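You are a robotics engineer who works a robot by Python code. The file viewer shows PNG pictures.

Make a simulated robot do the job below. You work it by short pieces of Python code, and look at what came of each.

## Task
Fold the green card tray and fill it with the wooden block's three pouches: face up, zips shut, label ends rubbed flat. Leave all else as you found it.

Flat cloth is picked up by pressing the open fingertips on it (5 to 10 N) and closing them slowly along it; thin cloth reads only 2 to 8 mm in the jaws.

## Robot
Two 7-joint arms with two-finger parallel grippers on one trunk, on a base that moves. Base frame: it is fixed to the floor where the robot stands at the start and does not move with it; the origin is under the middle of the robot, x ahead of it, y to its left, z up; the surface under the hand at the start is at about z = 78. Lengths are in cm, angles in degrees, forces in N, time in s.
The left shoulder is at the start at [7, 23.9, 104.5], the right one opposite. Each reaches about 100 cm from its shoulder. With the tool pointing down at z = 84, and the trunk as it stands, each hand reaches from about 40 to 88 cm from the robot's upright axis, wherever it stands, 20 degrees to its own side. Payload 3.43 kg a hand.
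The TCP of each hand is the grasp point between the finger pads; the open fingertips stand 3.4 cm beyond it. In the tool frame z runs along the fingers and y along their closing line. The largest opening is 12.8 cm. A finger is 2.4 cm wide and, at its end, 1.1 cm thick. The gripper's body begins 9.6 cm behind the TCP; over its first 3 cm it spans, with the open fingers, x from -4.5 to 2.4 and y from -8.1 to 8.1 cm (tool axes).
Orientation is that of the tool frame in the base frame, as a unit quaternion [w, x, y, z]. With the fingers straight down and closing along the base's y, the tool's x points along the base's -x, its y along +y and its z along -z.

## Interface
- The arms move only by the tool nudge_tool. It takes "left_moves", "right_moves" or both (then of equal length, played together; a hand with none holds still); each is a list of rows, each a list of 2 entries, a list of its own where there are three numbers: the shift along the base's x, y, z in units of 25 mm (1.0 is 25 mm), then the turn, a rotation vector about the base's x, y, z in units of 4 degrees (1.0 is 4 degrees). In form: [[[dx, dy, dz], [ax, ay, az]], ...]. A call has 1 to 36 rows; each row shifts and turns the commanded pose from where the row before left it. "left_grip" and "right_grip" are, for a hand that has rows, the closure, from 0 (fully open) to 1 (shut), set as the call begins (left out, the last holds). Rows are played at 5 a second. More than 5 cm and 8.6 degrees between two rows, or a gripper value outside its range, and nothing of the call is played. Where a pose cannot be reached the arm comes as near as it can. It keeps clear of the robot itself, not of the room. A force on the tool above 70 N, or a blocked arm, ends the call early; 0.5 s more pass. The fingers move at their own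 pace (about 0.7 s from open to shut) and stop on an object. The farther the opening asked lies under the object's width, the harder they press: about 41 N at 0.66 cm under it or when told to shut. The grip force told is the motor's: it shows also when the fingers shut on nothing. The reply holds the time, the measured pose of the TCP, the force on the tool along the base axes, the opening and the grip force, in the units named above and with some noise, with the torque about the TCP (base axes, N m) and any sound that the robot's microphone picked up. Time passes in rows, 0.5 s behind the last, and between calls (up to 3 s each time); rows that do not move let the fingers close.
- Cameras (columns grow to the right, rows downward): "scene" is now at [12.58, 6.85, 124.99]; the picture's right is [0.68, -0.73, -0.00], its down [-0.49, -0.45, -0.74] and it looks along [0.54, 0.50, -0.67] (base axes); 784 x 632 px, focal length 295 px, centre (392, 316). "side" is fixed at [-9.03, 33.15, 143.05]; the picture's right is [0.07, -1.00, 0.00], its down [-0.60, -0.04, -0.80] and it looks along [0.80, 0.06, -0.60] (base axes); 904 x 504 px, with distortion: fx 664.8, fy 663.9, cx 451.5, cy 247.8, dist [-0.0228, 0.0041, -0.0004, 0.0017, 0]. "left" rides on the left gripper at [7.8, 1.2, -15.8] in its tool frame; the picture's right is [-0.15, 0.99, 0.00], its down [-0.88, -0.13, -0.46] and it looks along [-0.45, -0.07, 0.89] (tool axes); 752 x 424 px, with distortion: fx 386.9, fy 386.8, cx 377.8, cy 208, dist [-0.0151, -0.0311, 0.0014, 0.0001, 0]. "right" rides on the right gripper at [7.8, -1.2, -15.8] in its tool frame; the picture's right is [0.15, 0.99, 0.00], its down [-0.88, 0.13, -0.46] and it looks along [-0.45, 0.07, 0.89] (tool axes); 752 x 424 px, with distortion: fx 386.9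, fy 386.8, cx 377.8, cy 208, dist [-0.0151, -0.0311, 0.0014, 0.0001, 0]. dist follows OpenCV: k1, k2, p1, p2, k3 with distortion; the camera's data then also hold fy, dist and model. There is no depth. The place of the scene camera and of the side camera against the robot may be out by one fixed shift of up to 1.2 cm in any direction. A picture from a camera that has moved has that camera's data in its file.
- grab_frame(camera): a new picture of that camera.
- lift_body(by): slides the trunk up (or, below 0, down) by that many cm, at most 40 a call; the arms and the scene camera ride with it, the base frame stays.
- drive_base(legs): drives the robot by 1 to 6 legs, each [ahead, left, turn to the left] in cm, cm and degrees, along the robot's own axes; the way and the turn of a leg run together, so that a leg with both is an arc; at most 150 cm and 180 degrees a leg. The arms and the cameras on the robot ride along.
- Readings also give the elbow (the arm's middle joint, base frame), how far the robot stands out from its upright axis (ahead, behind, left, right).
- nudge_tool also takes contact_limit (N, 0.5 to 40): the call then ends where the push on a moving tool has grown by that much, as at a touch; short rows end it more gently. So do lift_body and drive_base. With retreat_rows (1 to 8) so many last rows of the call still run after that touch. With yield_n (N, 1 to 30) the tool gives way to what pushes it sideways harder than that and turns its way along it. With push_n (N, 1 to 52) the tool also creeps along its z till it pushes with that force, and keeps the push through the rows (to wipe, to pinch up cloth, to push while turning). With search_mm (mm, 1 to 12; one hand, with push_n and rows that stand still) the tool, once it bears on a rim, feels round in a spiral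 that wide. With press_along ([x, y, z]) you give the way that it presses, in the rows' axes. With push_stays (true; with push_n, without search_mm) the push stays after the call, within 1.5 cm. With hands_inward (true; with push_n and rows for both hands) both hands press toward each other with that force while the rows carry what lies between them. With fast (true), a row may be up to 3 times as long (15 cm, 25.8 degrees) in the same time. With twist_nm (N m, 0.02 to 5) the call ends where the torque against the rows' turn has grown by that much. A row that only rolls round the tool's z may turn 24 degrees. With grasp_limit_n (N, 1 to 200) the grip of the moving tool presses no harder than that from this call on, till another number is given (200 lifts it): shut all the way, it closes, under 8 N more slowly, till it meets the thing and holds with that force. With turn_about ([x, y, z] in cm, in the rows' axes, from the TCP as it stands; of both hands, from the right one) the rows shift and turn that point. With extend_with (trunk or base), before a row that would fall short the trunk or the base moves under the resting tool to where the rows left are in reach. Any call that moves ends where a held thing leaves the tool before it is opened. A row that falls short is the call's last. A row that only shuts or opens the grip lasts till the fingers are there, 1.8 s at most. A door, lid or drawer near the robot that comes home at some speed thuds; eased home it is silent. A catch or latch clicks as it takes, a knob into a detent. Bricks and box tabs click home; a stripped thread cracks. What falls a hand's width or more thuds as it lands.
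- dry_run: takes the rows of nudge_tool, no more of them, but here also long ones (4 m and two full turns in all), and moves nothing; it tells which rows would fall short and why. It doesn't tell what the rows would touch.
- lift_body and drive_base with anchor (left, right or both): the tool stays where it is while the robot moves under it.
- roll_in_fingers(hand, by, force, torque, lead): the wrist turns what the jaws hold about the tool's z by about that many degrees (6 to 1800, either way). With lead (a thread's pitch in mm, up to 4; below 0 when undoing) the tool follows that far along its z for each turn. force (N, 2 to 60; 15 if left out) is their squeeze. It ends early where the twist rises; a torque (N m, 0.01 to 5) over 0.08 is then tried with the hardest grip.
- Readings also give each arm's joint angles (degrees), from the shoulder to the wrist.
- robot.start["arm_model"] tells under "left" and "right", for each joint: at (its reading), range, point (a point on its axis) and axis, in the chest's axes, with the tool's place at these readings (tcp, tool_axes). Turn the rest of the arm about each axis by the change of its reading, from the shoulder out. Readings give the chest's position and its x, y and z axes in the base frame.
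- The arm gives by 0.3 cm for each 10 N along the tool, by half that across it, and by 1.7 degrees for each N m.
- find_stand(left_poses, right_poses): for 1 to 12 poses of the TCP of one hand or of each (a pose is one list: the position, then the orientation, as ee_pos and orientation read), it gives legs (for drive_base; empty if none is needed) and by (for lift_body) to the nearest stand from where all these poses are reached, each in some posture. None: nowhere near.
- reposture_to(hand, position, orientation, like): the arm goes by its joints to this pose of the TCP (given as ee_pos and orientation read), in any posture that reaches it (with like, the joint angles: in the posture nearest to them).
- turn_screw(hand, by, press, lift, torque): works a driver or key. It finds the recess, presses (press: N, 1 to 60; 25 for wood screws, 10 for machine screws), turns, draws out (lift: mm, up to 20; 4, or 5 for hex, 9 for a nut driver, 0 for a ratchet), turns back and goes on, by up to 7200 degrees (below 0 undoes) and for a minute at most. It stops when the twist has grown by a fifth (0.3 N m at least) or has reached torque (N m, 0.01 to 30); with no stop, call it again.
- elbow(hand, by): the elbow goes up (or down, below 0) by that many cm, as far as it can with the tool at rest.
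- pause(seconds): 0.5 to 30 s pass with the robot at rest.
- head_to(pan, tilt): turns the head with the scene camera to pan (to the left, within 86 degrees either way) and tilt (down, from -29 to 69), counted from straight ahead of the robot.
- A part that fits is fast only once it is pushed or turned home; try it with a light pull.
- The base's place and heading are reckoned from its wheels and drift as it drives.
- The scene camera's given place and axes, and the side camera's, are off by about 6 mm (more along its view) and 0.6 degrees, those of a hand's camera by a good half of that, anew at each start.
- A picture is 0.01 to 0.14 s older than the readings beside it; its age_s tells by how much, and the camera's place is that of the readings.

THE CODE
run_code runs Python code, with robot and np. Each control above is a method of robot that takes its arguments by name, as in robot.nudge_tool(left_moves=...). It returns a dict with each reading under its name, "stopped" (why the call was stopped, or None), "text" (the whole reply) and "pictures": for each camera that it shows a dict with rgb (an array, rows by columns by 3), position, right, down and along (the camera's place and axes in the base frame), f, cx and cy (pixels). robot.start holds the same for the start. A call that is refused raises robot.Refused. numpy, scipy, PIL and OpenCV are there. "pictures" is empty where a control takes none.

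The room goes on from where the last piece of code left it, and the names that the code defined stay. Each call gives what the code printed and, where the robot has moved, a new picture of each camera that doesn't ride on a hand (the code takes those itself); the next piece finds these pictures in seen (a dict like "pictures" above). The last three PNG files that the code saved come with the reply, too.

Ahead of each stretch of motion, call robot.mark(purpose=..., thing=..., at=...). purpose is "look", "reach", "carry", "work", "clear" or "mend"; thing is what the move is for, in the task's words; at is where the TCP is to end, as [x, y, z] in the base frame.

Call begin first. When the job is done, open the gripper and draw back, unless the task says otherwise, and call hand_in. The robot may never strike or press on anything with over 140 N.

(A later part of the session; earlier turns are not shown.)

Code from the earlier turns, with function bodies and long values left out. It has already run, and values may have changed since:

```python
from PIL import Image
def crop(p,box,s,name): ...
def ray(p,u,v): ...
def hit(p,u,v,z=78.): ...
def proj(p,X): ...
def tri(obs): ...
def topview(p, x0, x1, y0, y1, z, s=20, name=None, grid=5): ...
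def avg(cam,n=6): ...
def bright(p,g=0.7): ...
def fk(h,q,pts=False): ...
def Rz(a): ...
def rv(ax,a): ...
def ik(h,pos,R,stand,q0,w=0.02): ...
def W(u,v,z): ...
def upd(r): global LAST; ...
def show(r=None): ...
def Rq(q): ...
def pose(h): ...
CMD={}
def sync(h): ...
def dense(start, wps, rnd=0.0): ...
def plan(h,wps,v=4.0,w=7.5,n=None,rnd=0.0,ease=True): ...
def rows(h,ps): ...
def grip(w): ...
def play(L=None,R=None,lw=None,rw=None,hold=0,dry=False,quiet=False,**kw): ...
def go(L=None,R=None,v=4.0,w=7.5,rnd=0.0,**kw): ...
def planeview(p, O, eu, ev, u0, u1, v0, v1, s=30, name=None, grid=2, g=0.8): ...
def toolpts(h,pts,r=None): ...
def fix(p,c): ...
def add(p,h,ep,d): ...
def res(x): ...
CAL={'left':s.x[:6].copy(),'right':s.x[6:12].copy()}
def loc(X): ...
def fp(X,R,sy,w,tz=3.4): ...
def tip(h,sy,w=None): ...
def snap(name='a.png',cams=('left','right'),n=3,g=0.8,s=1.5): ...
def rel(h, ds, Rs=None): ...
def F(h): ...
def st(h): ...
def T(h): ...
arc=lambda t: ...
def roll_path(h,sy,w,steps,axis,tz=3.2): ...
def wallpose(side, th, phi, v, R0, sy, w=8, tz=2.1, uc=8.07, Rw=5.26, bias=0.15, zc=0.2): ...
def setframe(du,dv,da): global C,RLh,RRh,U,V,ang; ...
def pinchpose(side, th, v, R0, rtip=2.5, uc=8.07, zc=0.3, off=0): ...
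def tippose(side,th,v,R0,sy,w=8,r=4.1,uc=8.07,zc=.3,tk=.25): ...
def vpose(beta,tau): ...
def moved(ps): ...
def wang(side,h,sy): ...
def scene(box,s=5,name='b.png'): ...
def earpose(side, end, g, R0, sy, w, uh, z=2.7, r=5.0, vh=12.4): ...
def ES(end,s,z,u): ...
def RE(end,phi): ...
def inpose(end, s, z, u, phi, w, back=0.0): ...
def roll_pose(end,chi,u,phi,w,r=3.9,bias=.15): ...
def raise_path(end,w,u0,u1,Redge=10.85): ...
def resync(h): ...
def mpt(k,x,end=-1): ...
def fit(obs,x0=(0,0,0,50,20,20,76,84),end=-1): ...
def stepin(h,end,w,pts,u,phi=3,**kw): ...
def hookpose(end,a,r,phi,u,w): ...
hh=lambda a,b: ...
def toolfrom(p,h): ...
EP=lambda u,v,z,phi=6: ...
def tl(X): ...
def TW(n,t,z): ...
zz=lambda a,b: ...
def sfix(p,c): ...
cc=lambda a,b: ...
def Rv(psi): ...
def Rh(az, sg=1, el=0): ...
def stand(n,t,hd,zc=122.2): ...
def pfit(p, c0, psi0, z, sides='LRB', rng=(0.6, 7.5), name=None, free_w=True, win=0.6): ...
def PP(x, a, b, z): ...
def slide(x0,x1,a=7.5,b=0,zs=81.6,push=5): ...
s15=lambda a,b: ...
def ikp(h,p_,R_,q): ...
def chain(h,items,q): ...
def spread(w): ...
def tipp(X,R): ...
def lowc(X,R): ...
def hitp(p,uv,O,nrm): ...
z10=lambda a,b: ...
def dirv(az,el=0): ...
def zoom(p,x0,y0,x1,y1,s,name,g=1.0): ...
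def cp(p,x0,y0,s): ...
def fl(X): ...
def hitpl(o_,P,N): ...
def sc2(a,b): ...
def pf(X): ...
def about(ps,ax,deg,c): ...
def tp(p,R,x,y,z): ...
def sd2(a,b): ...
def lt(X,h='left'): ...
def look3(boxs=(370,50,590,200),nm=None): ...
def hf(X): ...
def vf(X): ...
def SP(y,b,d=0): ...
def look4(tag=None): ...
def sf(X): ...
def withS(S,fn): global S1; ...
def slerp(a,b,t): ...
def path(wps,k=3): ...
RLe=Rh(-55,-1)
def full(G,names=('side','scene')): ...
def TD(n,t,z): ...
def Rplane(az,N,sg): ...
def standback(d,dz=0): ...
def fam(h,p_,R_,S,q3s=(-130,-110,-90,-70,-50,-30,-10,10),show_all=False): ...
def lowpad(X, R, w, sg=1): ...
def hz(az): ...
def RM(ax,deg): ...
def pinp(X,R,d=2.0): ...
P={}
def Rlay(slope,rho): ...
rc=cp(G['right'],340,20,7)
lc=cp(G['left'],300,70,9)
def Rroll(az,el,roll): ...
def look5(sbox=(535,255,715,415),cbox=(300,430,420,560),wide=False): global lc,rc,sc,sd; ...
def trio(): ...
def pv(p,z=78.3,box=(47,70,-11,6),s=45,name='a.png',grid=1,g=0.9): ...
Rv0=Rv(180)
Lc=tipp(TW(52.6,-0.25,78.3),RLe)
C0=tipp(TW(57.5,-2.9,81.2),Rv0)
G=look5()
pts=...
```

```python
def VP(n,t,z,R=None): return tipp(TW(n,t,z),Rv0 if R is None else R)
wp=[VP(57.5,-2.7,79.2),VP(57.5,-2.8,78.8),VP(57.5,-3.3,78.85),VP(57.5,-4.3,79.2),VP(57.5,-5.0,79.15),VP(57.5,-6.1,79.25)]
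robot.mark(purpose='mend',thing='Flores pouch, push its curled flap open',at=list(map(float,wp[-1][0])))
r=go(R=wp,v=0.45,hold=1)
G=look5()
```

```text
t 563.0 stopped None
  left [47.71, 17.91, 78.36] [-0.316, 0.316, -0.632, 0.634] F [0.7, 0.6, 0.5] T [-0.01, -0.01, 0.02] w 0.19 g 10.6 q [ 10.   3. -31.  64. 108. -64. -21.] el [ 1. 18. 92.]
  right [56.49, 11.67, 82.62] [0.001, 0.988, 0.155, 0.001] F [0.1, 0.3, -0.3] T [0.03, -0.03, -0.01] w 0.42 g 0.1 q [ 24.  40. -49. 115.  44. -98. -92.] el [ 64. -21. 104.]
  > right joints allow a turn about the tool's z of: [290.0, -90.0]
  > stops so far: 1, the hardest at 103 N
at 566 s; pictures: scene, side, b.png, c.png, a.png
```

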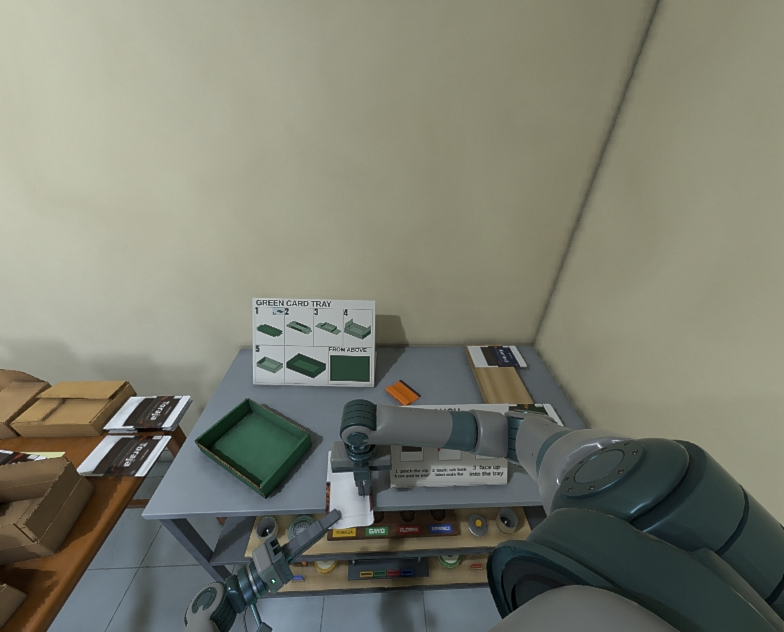

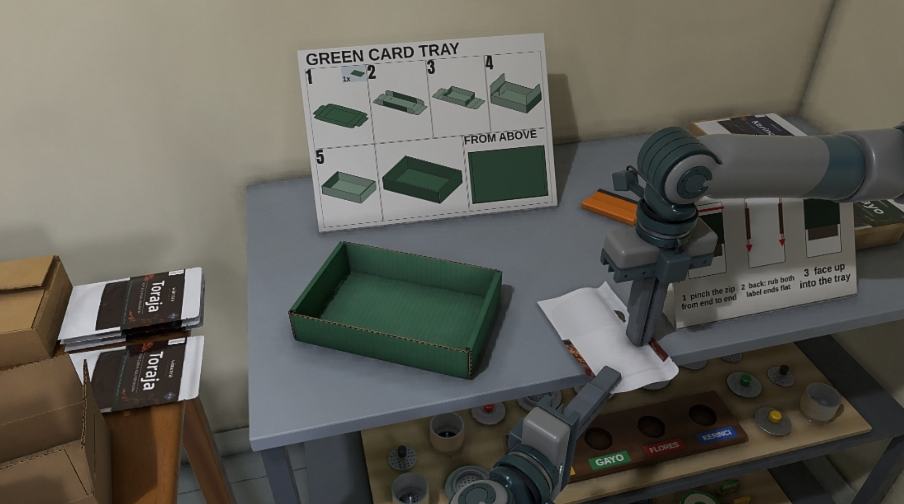

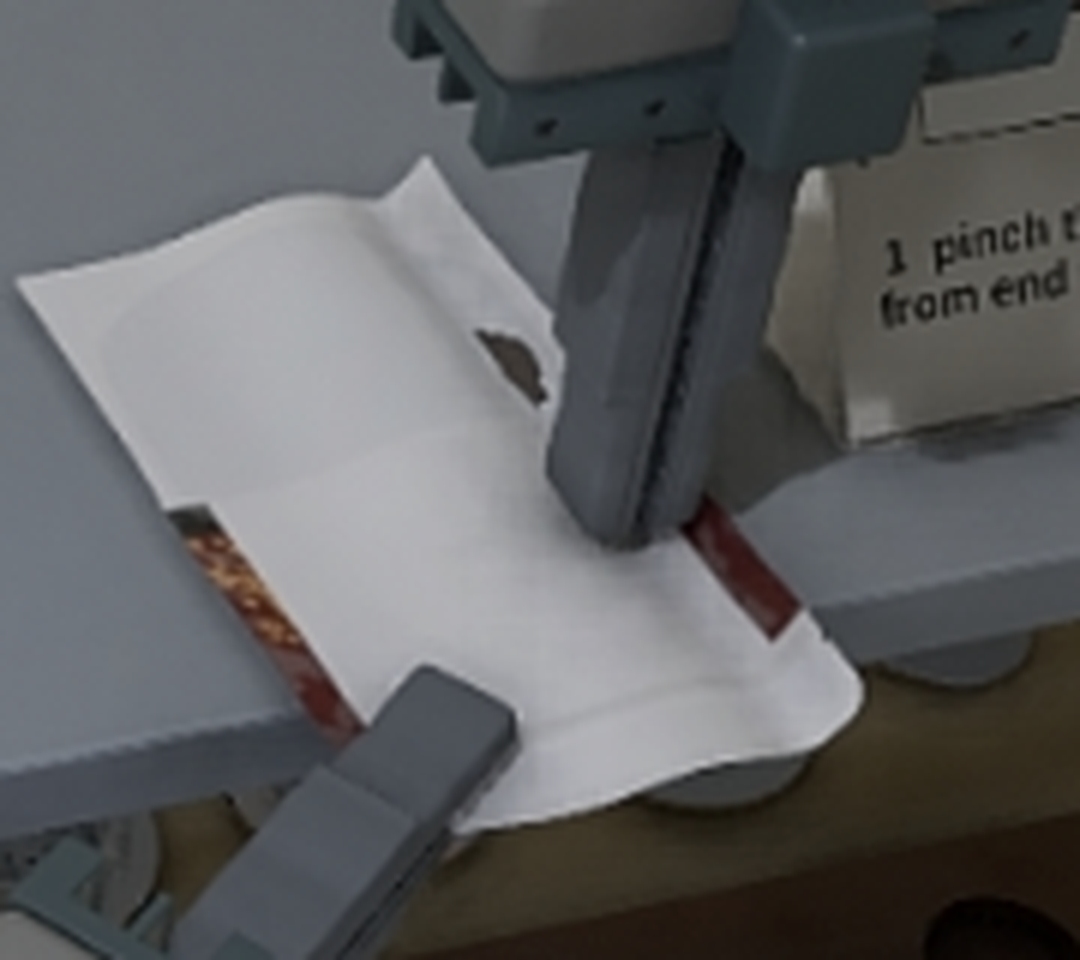

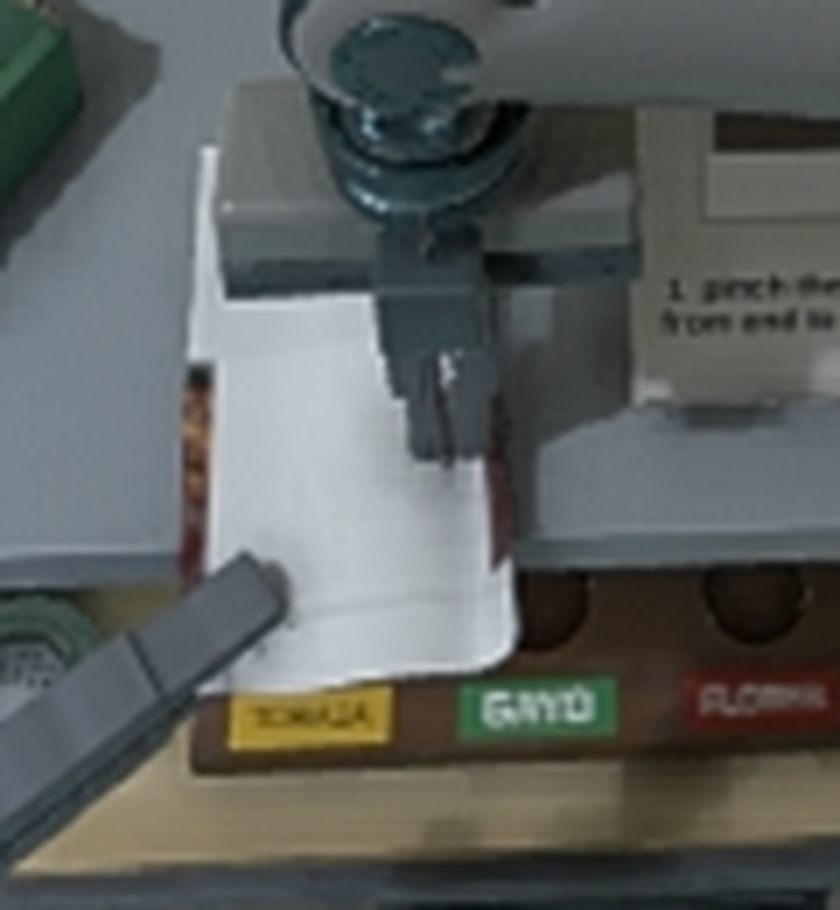

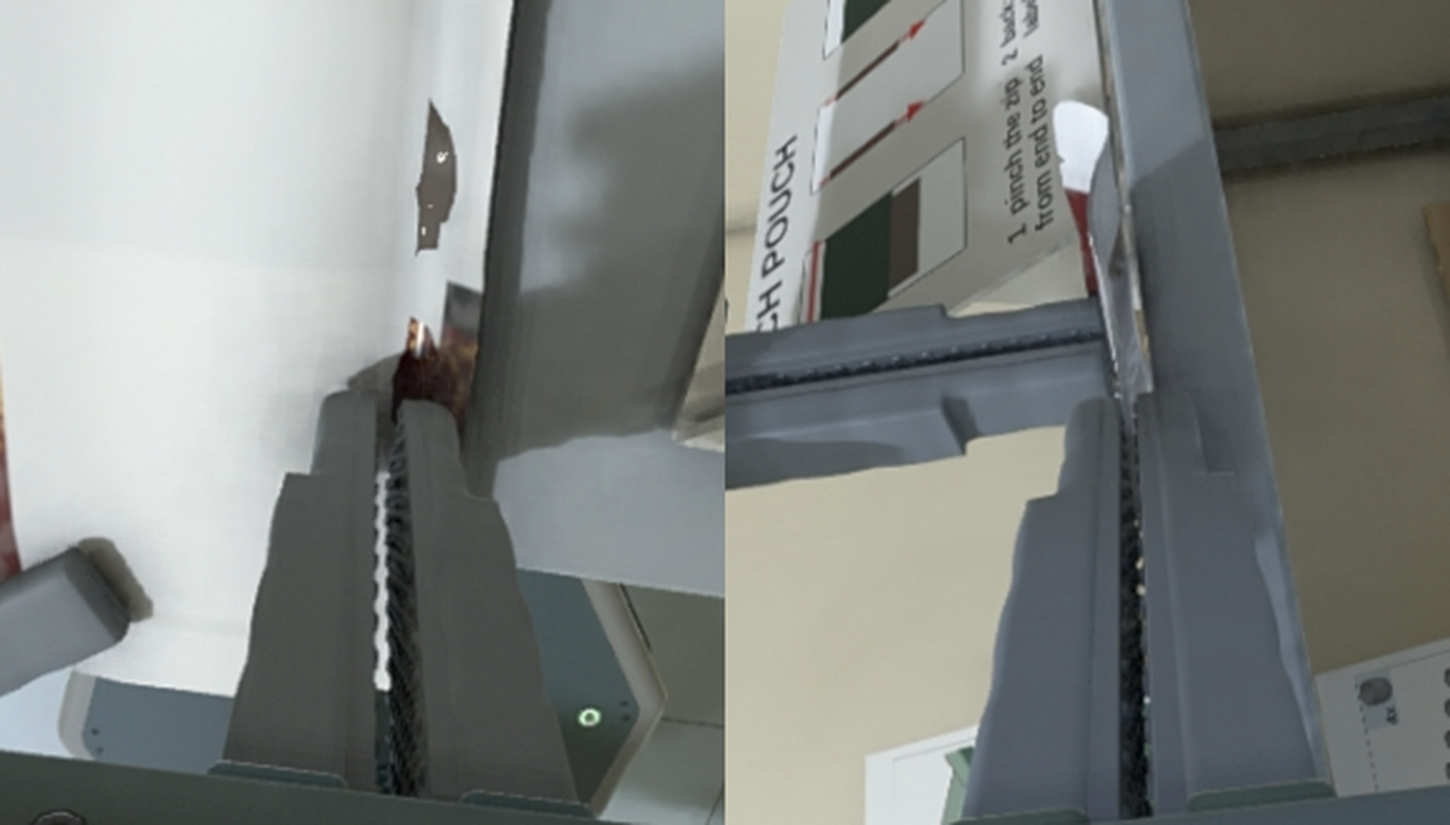

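```python
wp=[VP(57.5,-6.8,78.95),VP(57.5,-7.3,78.55),VP(57.5,-7.6,78.42)]
robot.mark(purpose='mend',thing='Flores pouch, smooth its flap flat',at=list(map(float,wp[-1][0])))
r=go(R=wp,v=0.35,hold=2)
G=look5()
```

```text
t 568.0 stopped None
  left [47.7, 17.91, 78.35] [-0.316, 0.316, -0.632, 0.634] F [-0.5, -0.1, -0.1] T [-0.01, 0.0, -0.02] w 0.19 g 11.2 q [ 10.   3. -31.  64. 108. -64. -21.] el [ 1. 19. 92.]
  right [57.01, 10.33, 81.81] [0.0, 0.988, 0.154, 0.001] F [-0.3, -0.2, 0.3] T [0.01, -0.01, -0.02] w 0.4 g 0.1 q [ 22.  42. -48. 116.  44. -97. -93.] el [ 63. -23. 104.]
  > right joints allow a turn about the tool's z of: [290.0, -90.0]
  > stops so far: 1, the hardest at 103 N
at 570 s; pictures: scene, side, b.png, c.png, a.png
```

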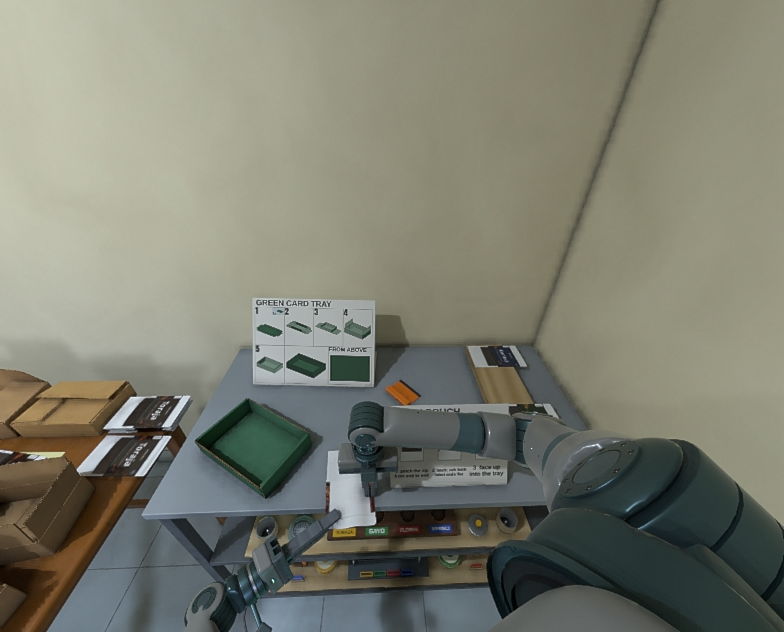

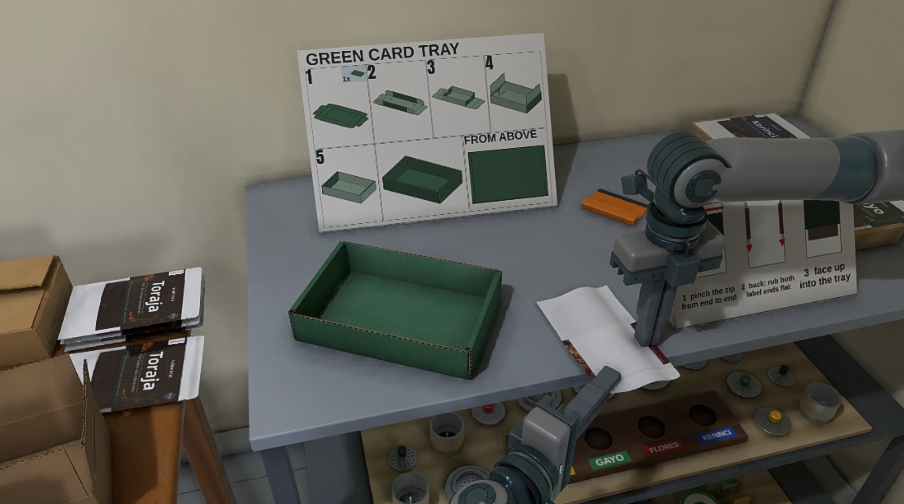

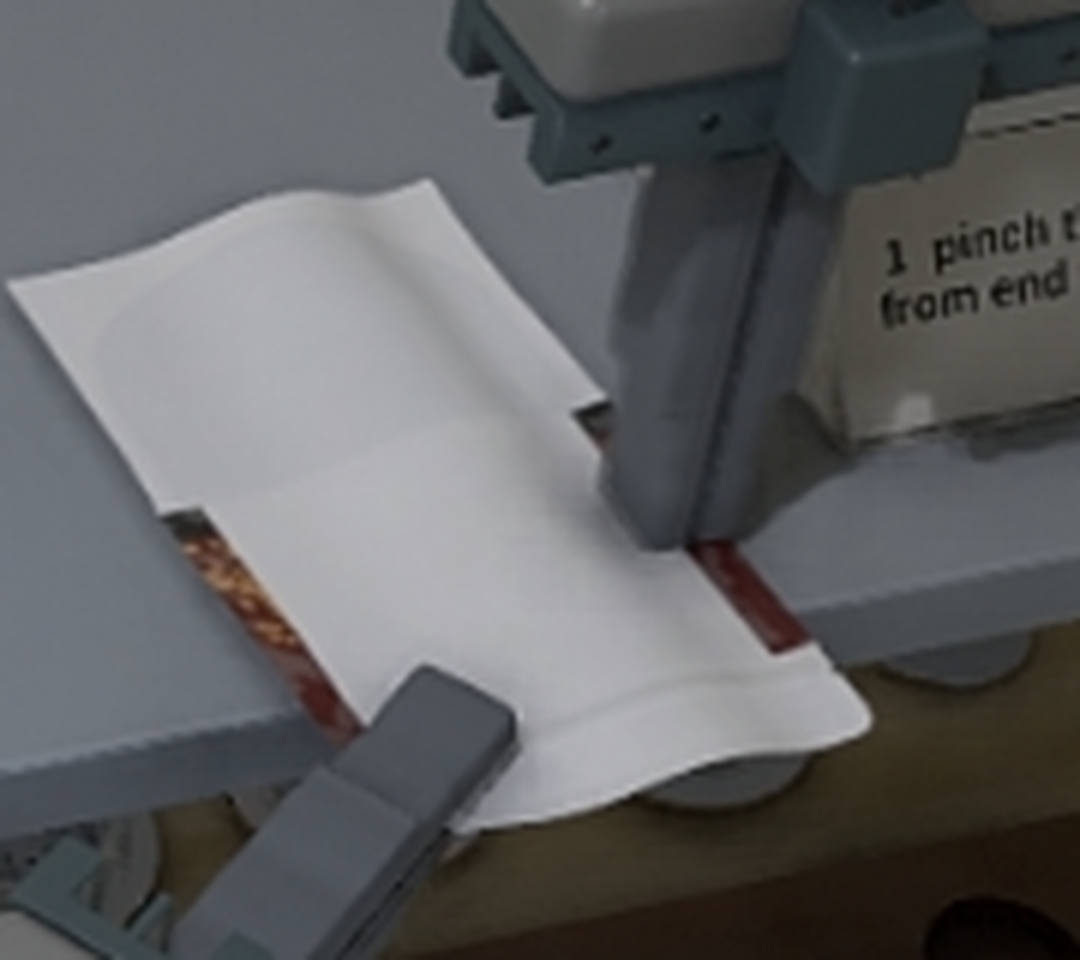

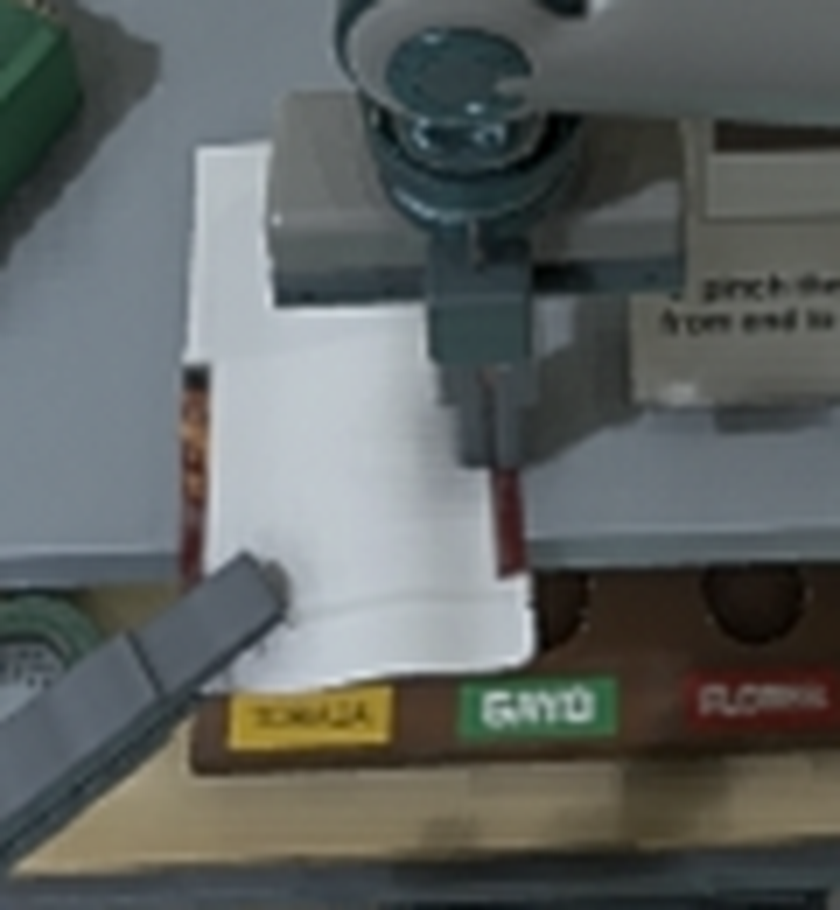

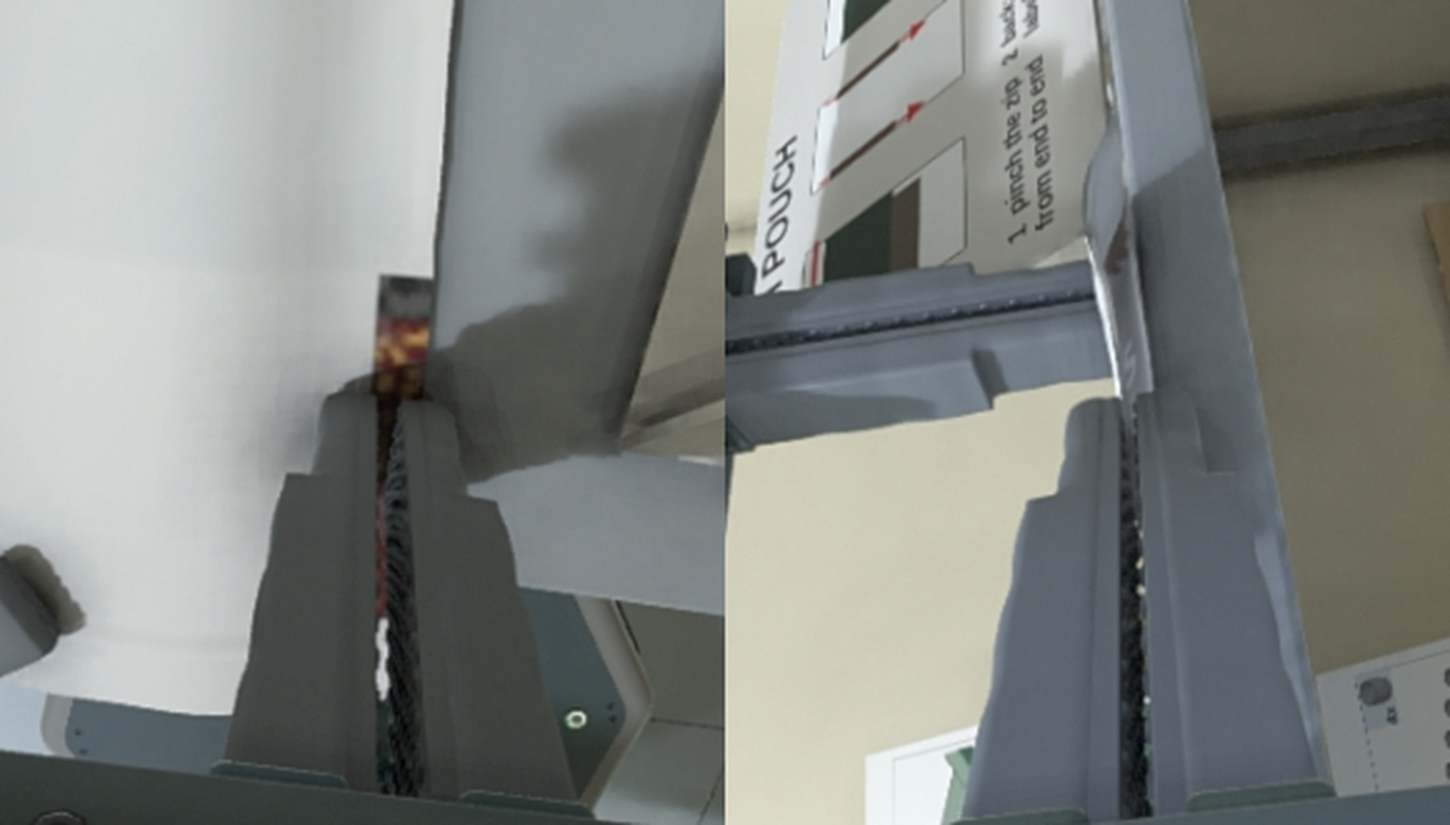

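```python
G['side']=avg('side',8); G['right']=fix(avg('right',4),CAL['right']); G['left']=fix(avg('left',6),CAL['left'])
zoom(G['left'],340,30,410,180,9,'c.png',0.7); zoom(G['side'],550,310,690,400,10,'b.png',0.7); pv(G['right'],z=78.3,box=(47,68,-11,5))
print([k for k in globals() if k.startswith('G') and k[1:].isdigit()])
```

```text
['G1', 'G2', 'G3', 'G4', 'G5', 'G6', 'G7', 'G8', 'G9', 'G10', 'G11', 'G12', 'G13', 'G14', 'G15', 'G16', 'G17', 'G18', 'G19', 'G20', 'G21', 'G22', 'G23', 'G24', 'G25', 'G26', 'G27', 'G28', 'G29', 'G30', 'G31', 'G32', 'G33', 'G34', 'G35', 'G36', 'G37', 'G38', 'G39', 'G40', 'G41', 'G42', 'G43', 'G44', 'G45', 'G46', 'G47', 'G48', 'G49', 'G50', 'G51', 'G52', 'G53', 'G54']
at 570 s; pictures: c.png, b.png, a.png
```

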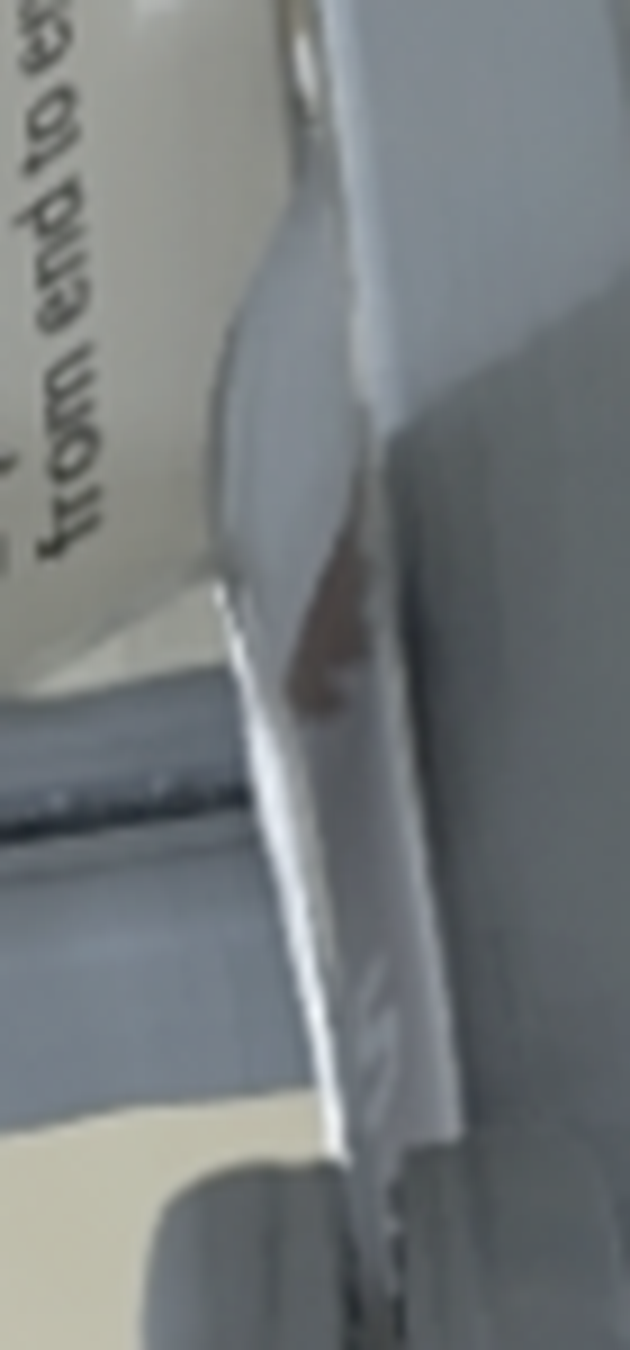

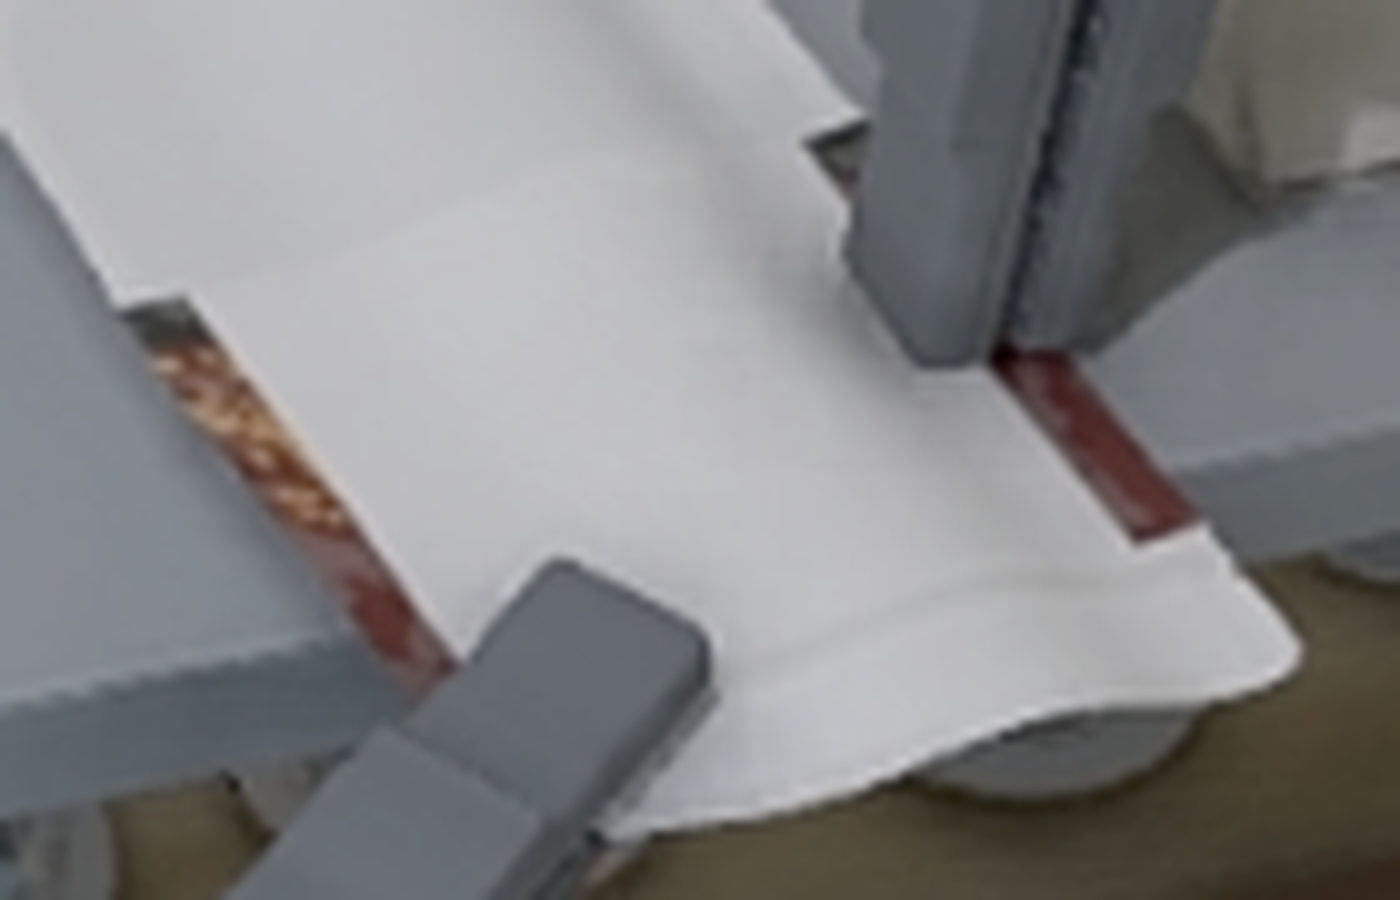

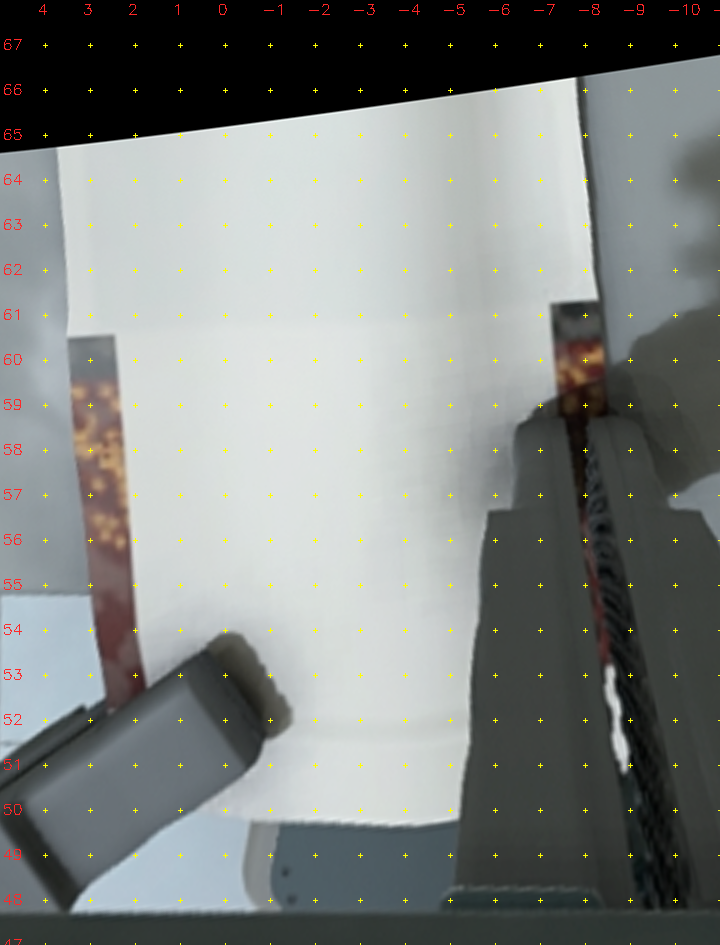

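```python
def zp(n,t,R=None,z=78.3): return tipp(TW(n,t,z),RLe if R is None else R)
def lstep(n,t,f=28,wopen=2.6,z=78.3,R=None):
    ps=zp(n,t,R,z); robot.mark(purpose='work',thing='pouch zip, pinch it shut',at=list(map(float,ps[0])))
    r=play(L=[CMD['left']]+plan('left',[ps],n=3),lw=wopen,quiet=True)
    r=play(L=[ps]*3,lw=0,grasp_limit_n=f,quiet=True)
    print(r['clock'],'w',r['left_gripper_width'],'g',r['left_grip_force'],'F',r['left_contact_force'],r['stopped'])
robot.mark(purpose='work',thing='Flores pouch zip, pinch it shut',at=list(map(float,CMD['left'][0])))
r=play(L=[CMD['left']]*2,lw=0,grasp_limit_n=28,quiet=True); print(r['left_gripper_width'],r['left_grip_force'])
lstep(52.95,-3.1)
G=look5()
```

```text
0.21 24.0
574.1 w 0.18 g 25.3 F [0.4, 0.5, 0.1] None
at 575 s; pictures: scene, side, b.png, c.png, a.png
```

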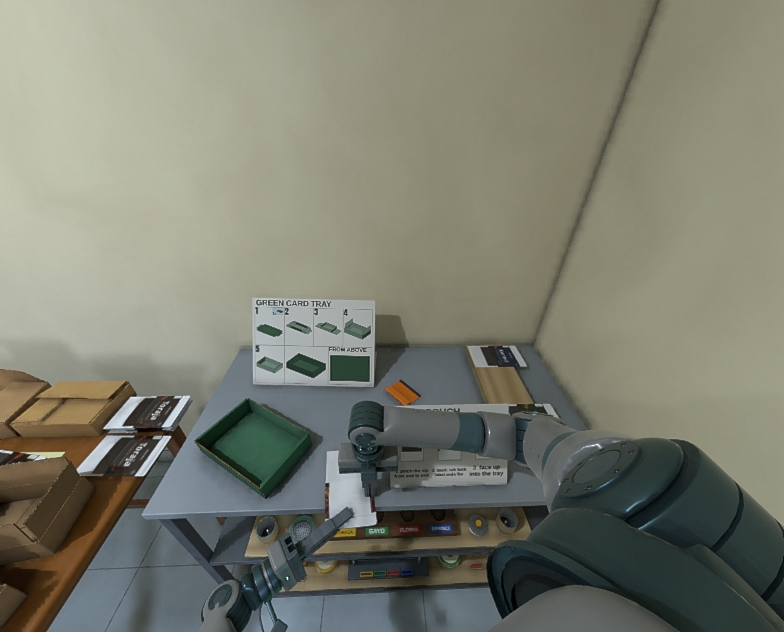

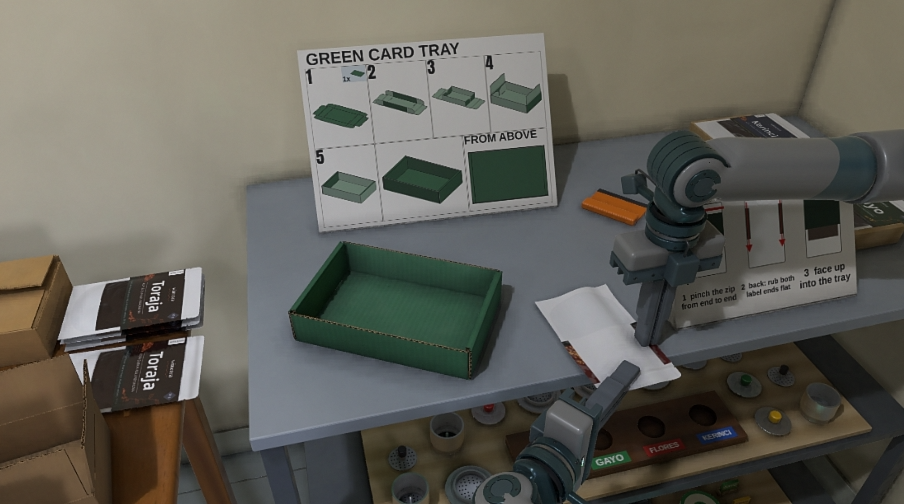

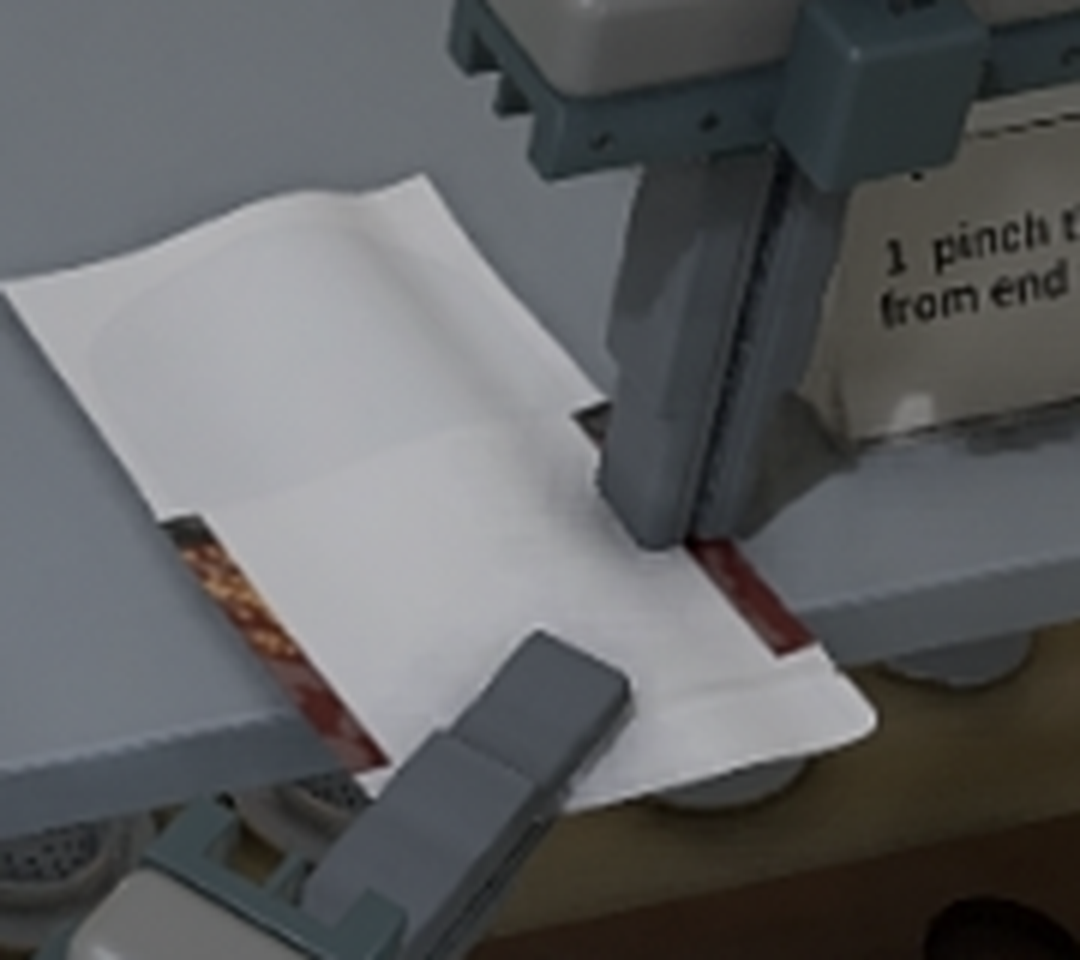

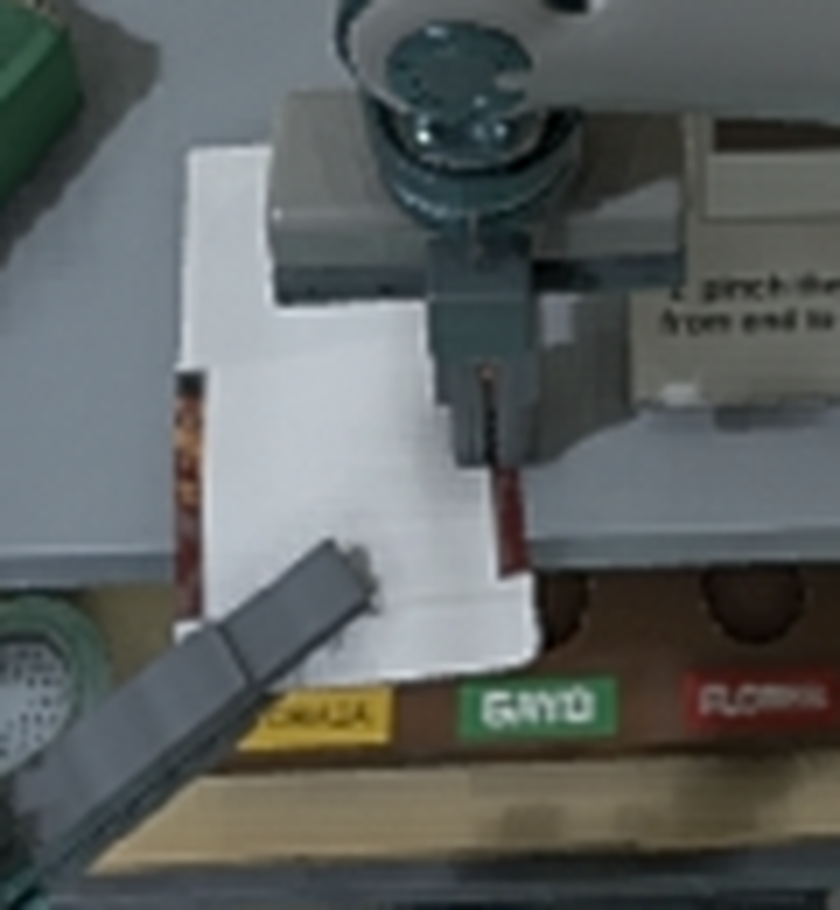

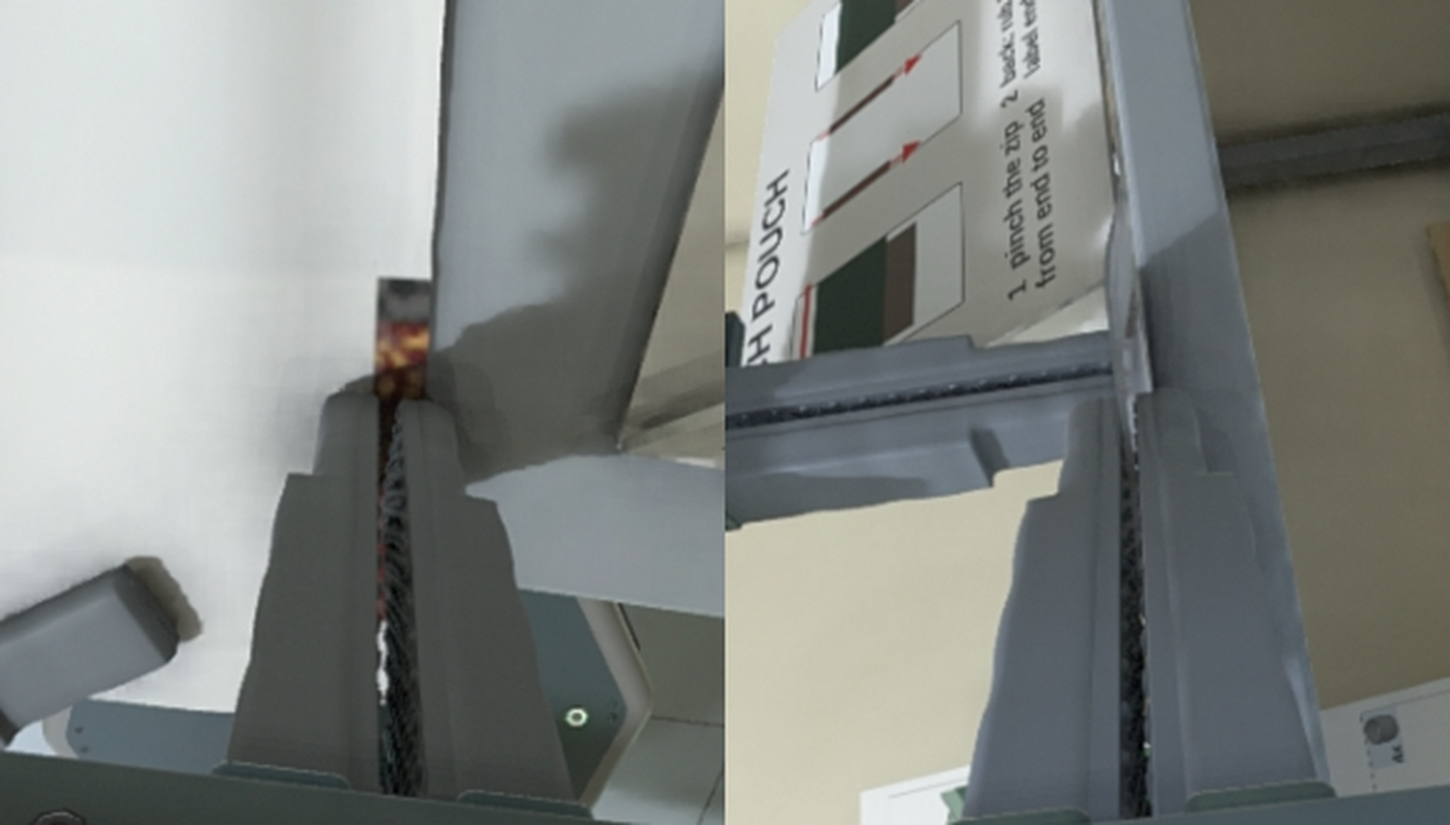

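```python
lstep(53.05,-6.0)
s1=avg('side',4)
lstep(53.05,-8.8)
G=look5()
a=Image.fromarray(s1['rgb'][330:400,580:690]).resize((990,630),Image.LANCZOS); s2=avg('side',4); b=Image.fromarray(s2['rgb'][330:400,580:690]).resize((990,630),Image.LANCZOS)
Image.fromarray(np.clip((np.vstack([np.array(a),np.array(b)]).astype(float)-90)*2.5,0,255).astype(np.uint8)).save('c.png')
```

```text
577.9 w 0.18 g 27.9 F [-0.2, -0.6, 0.8] None
582.9 w 0.21 g 25.8 F [-0.3, 0.2, -0.2] None
at 586 s; pictures: scene, side, b.png, a.png, c.png
```

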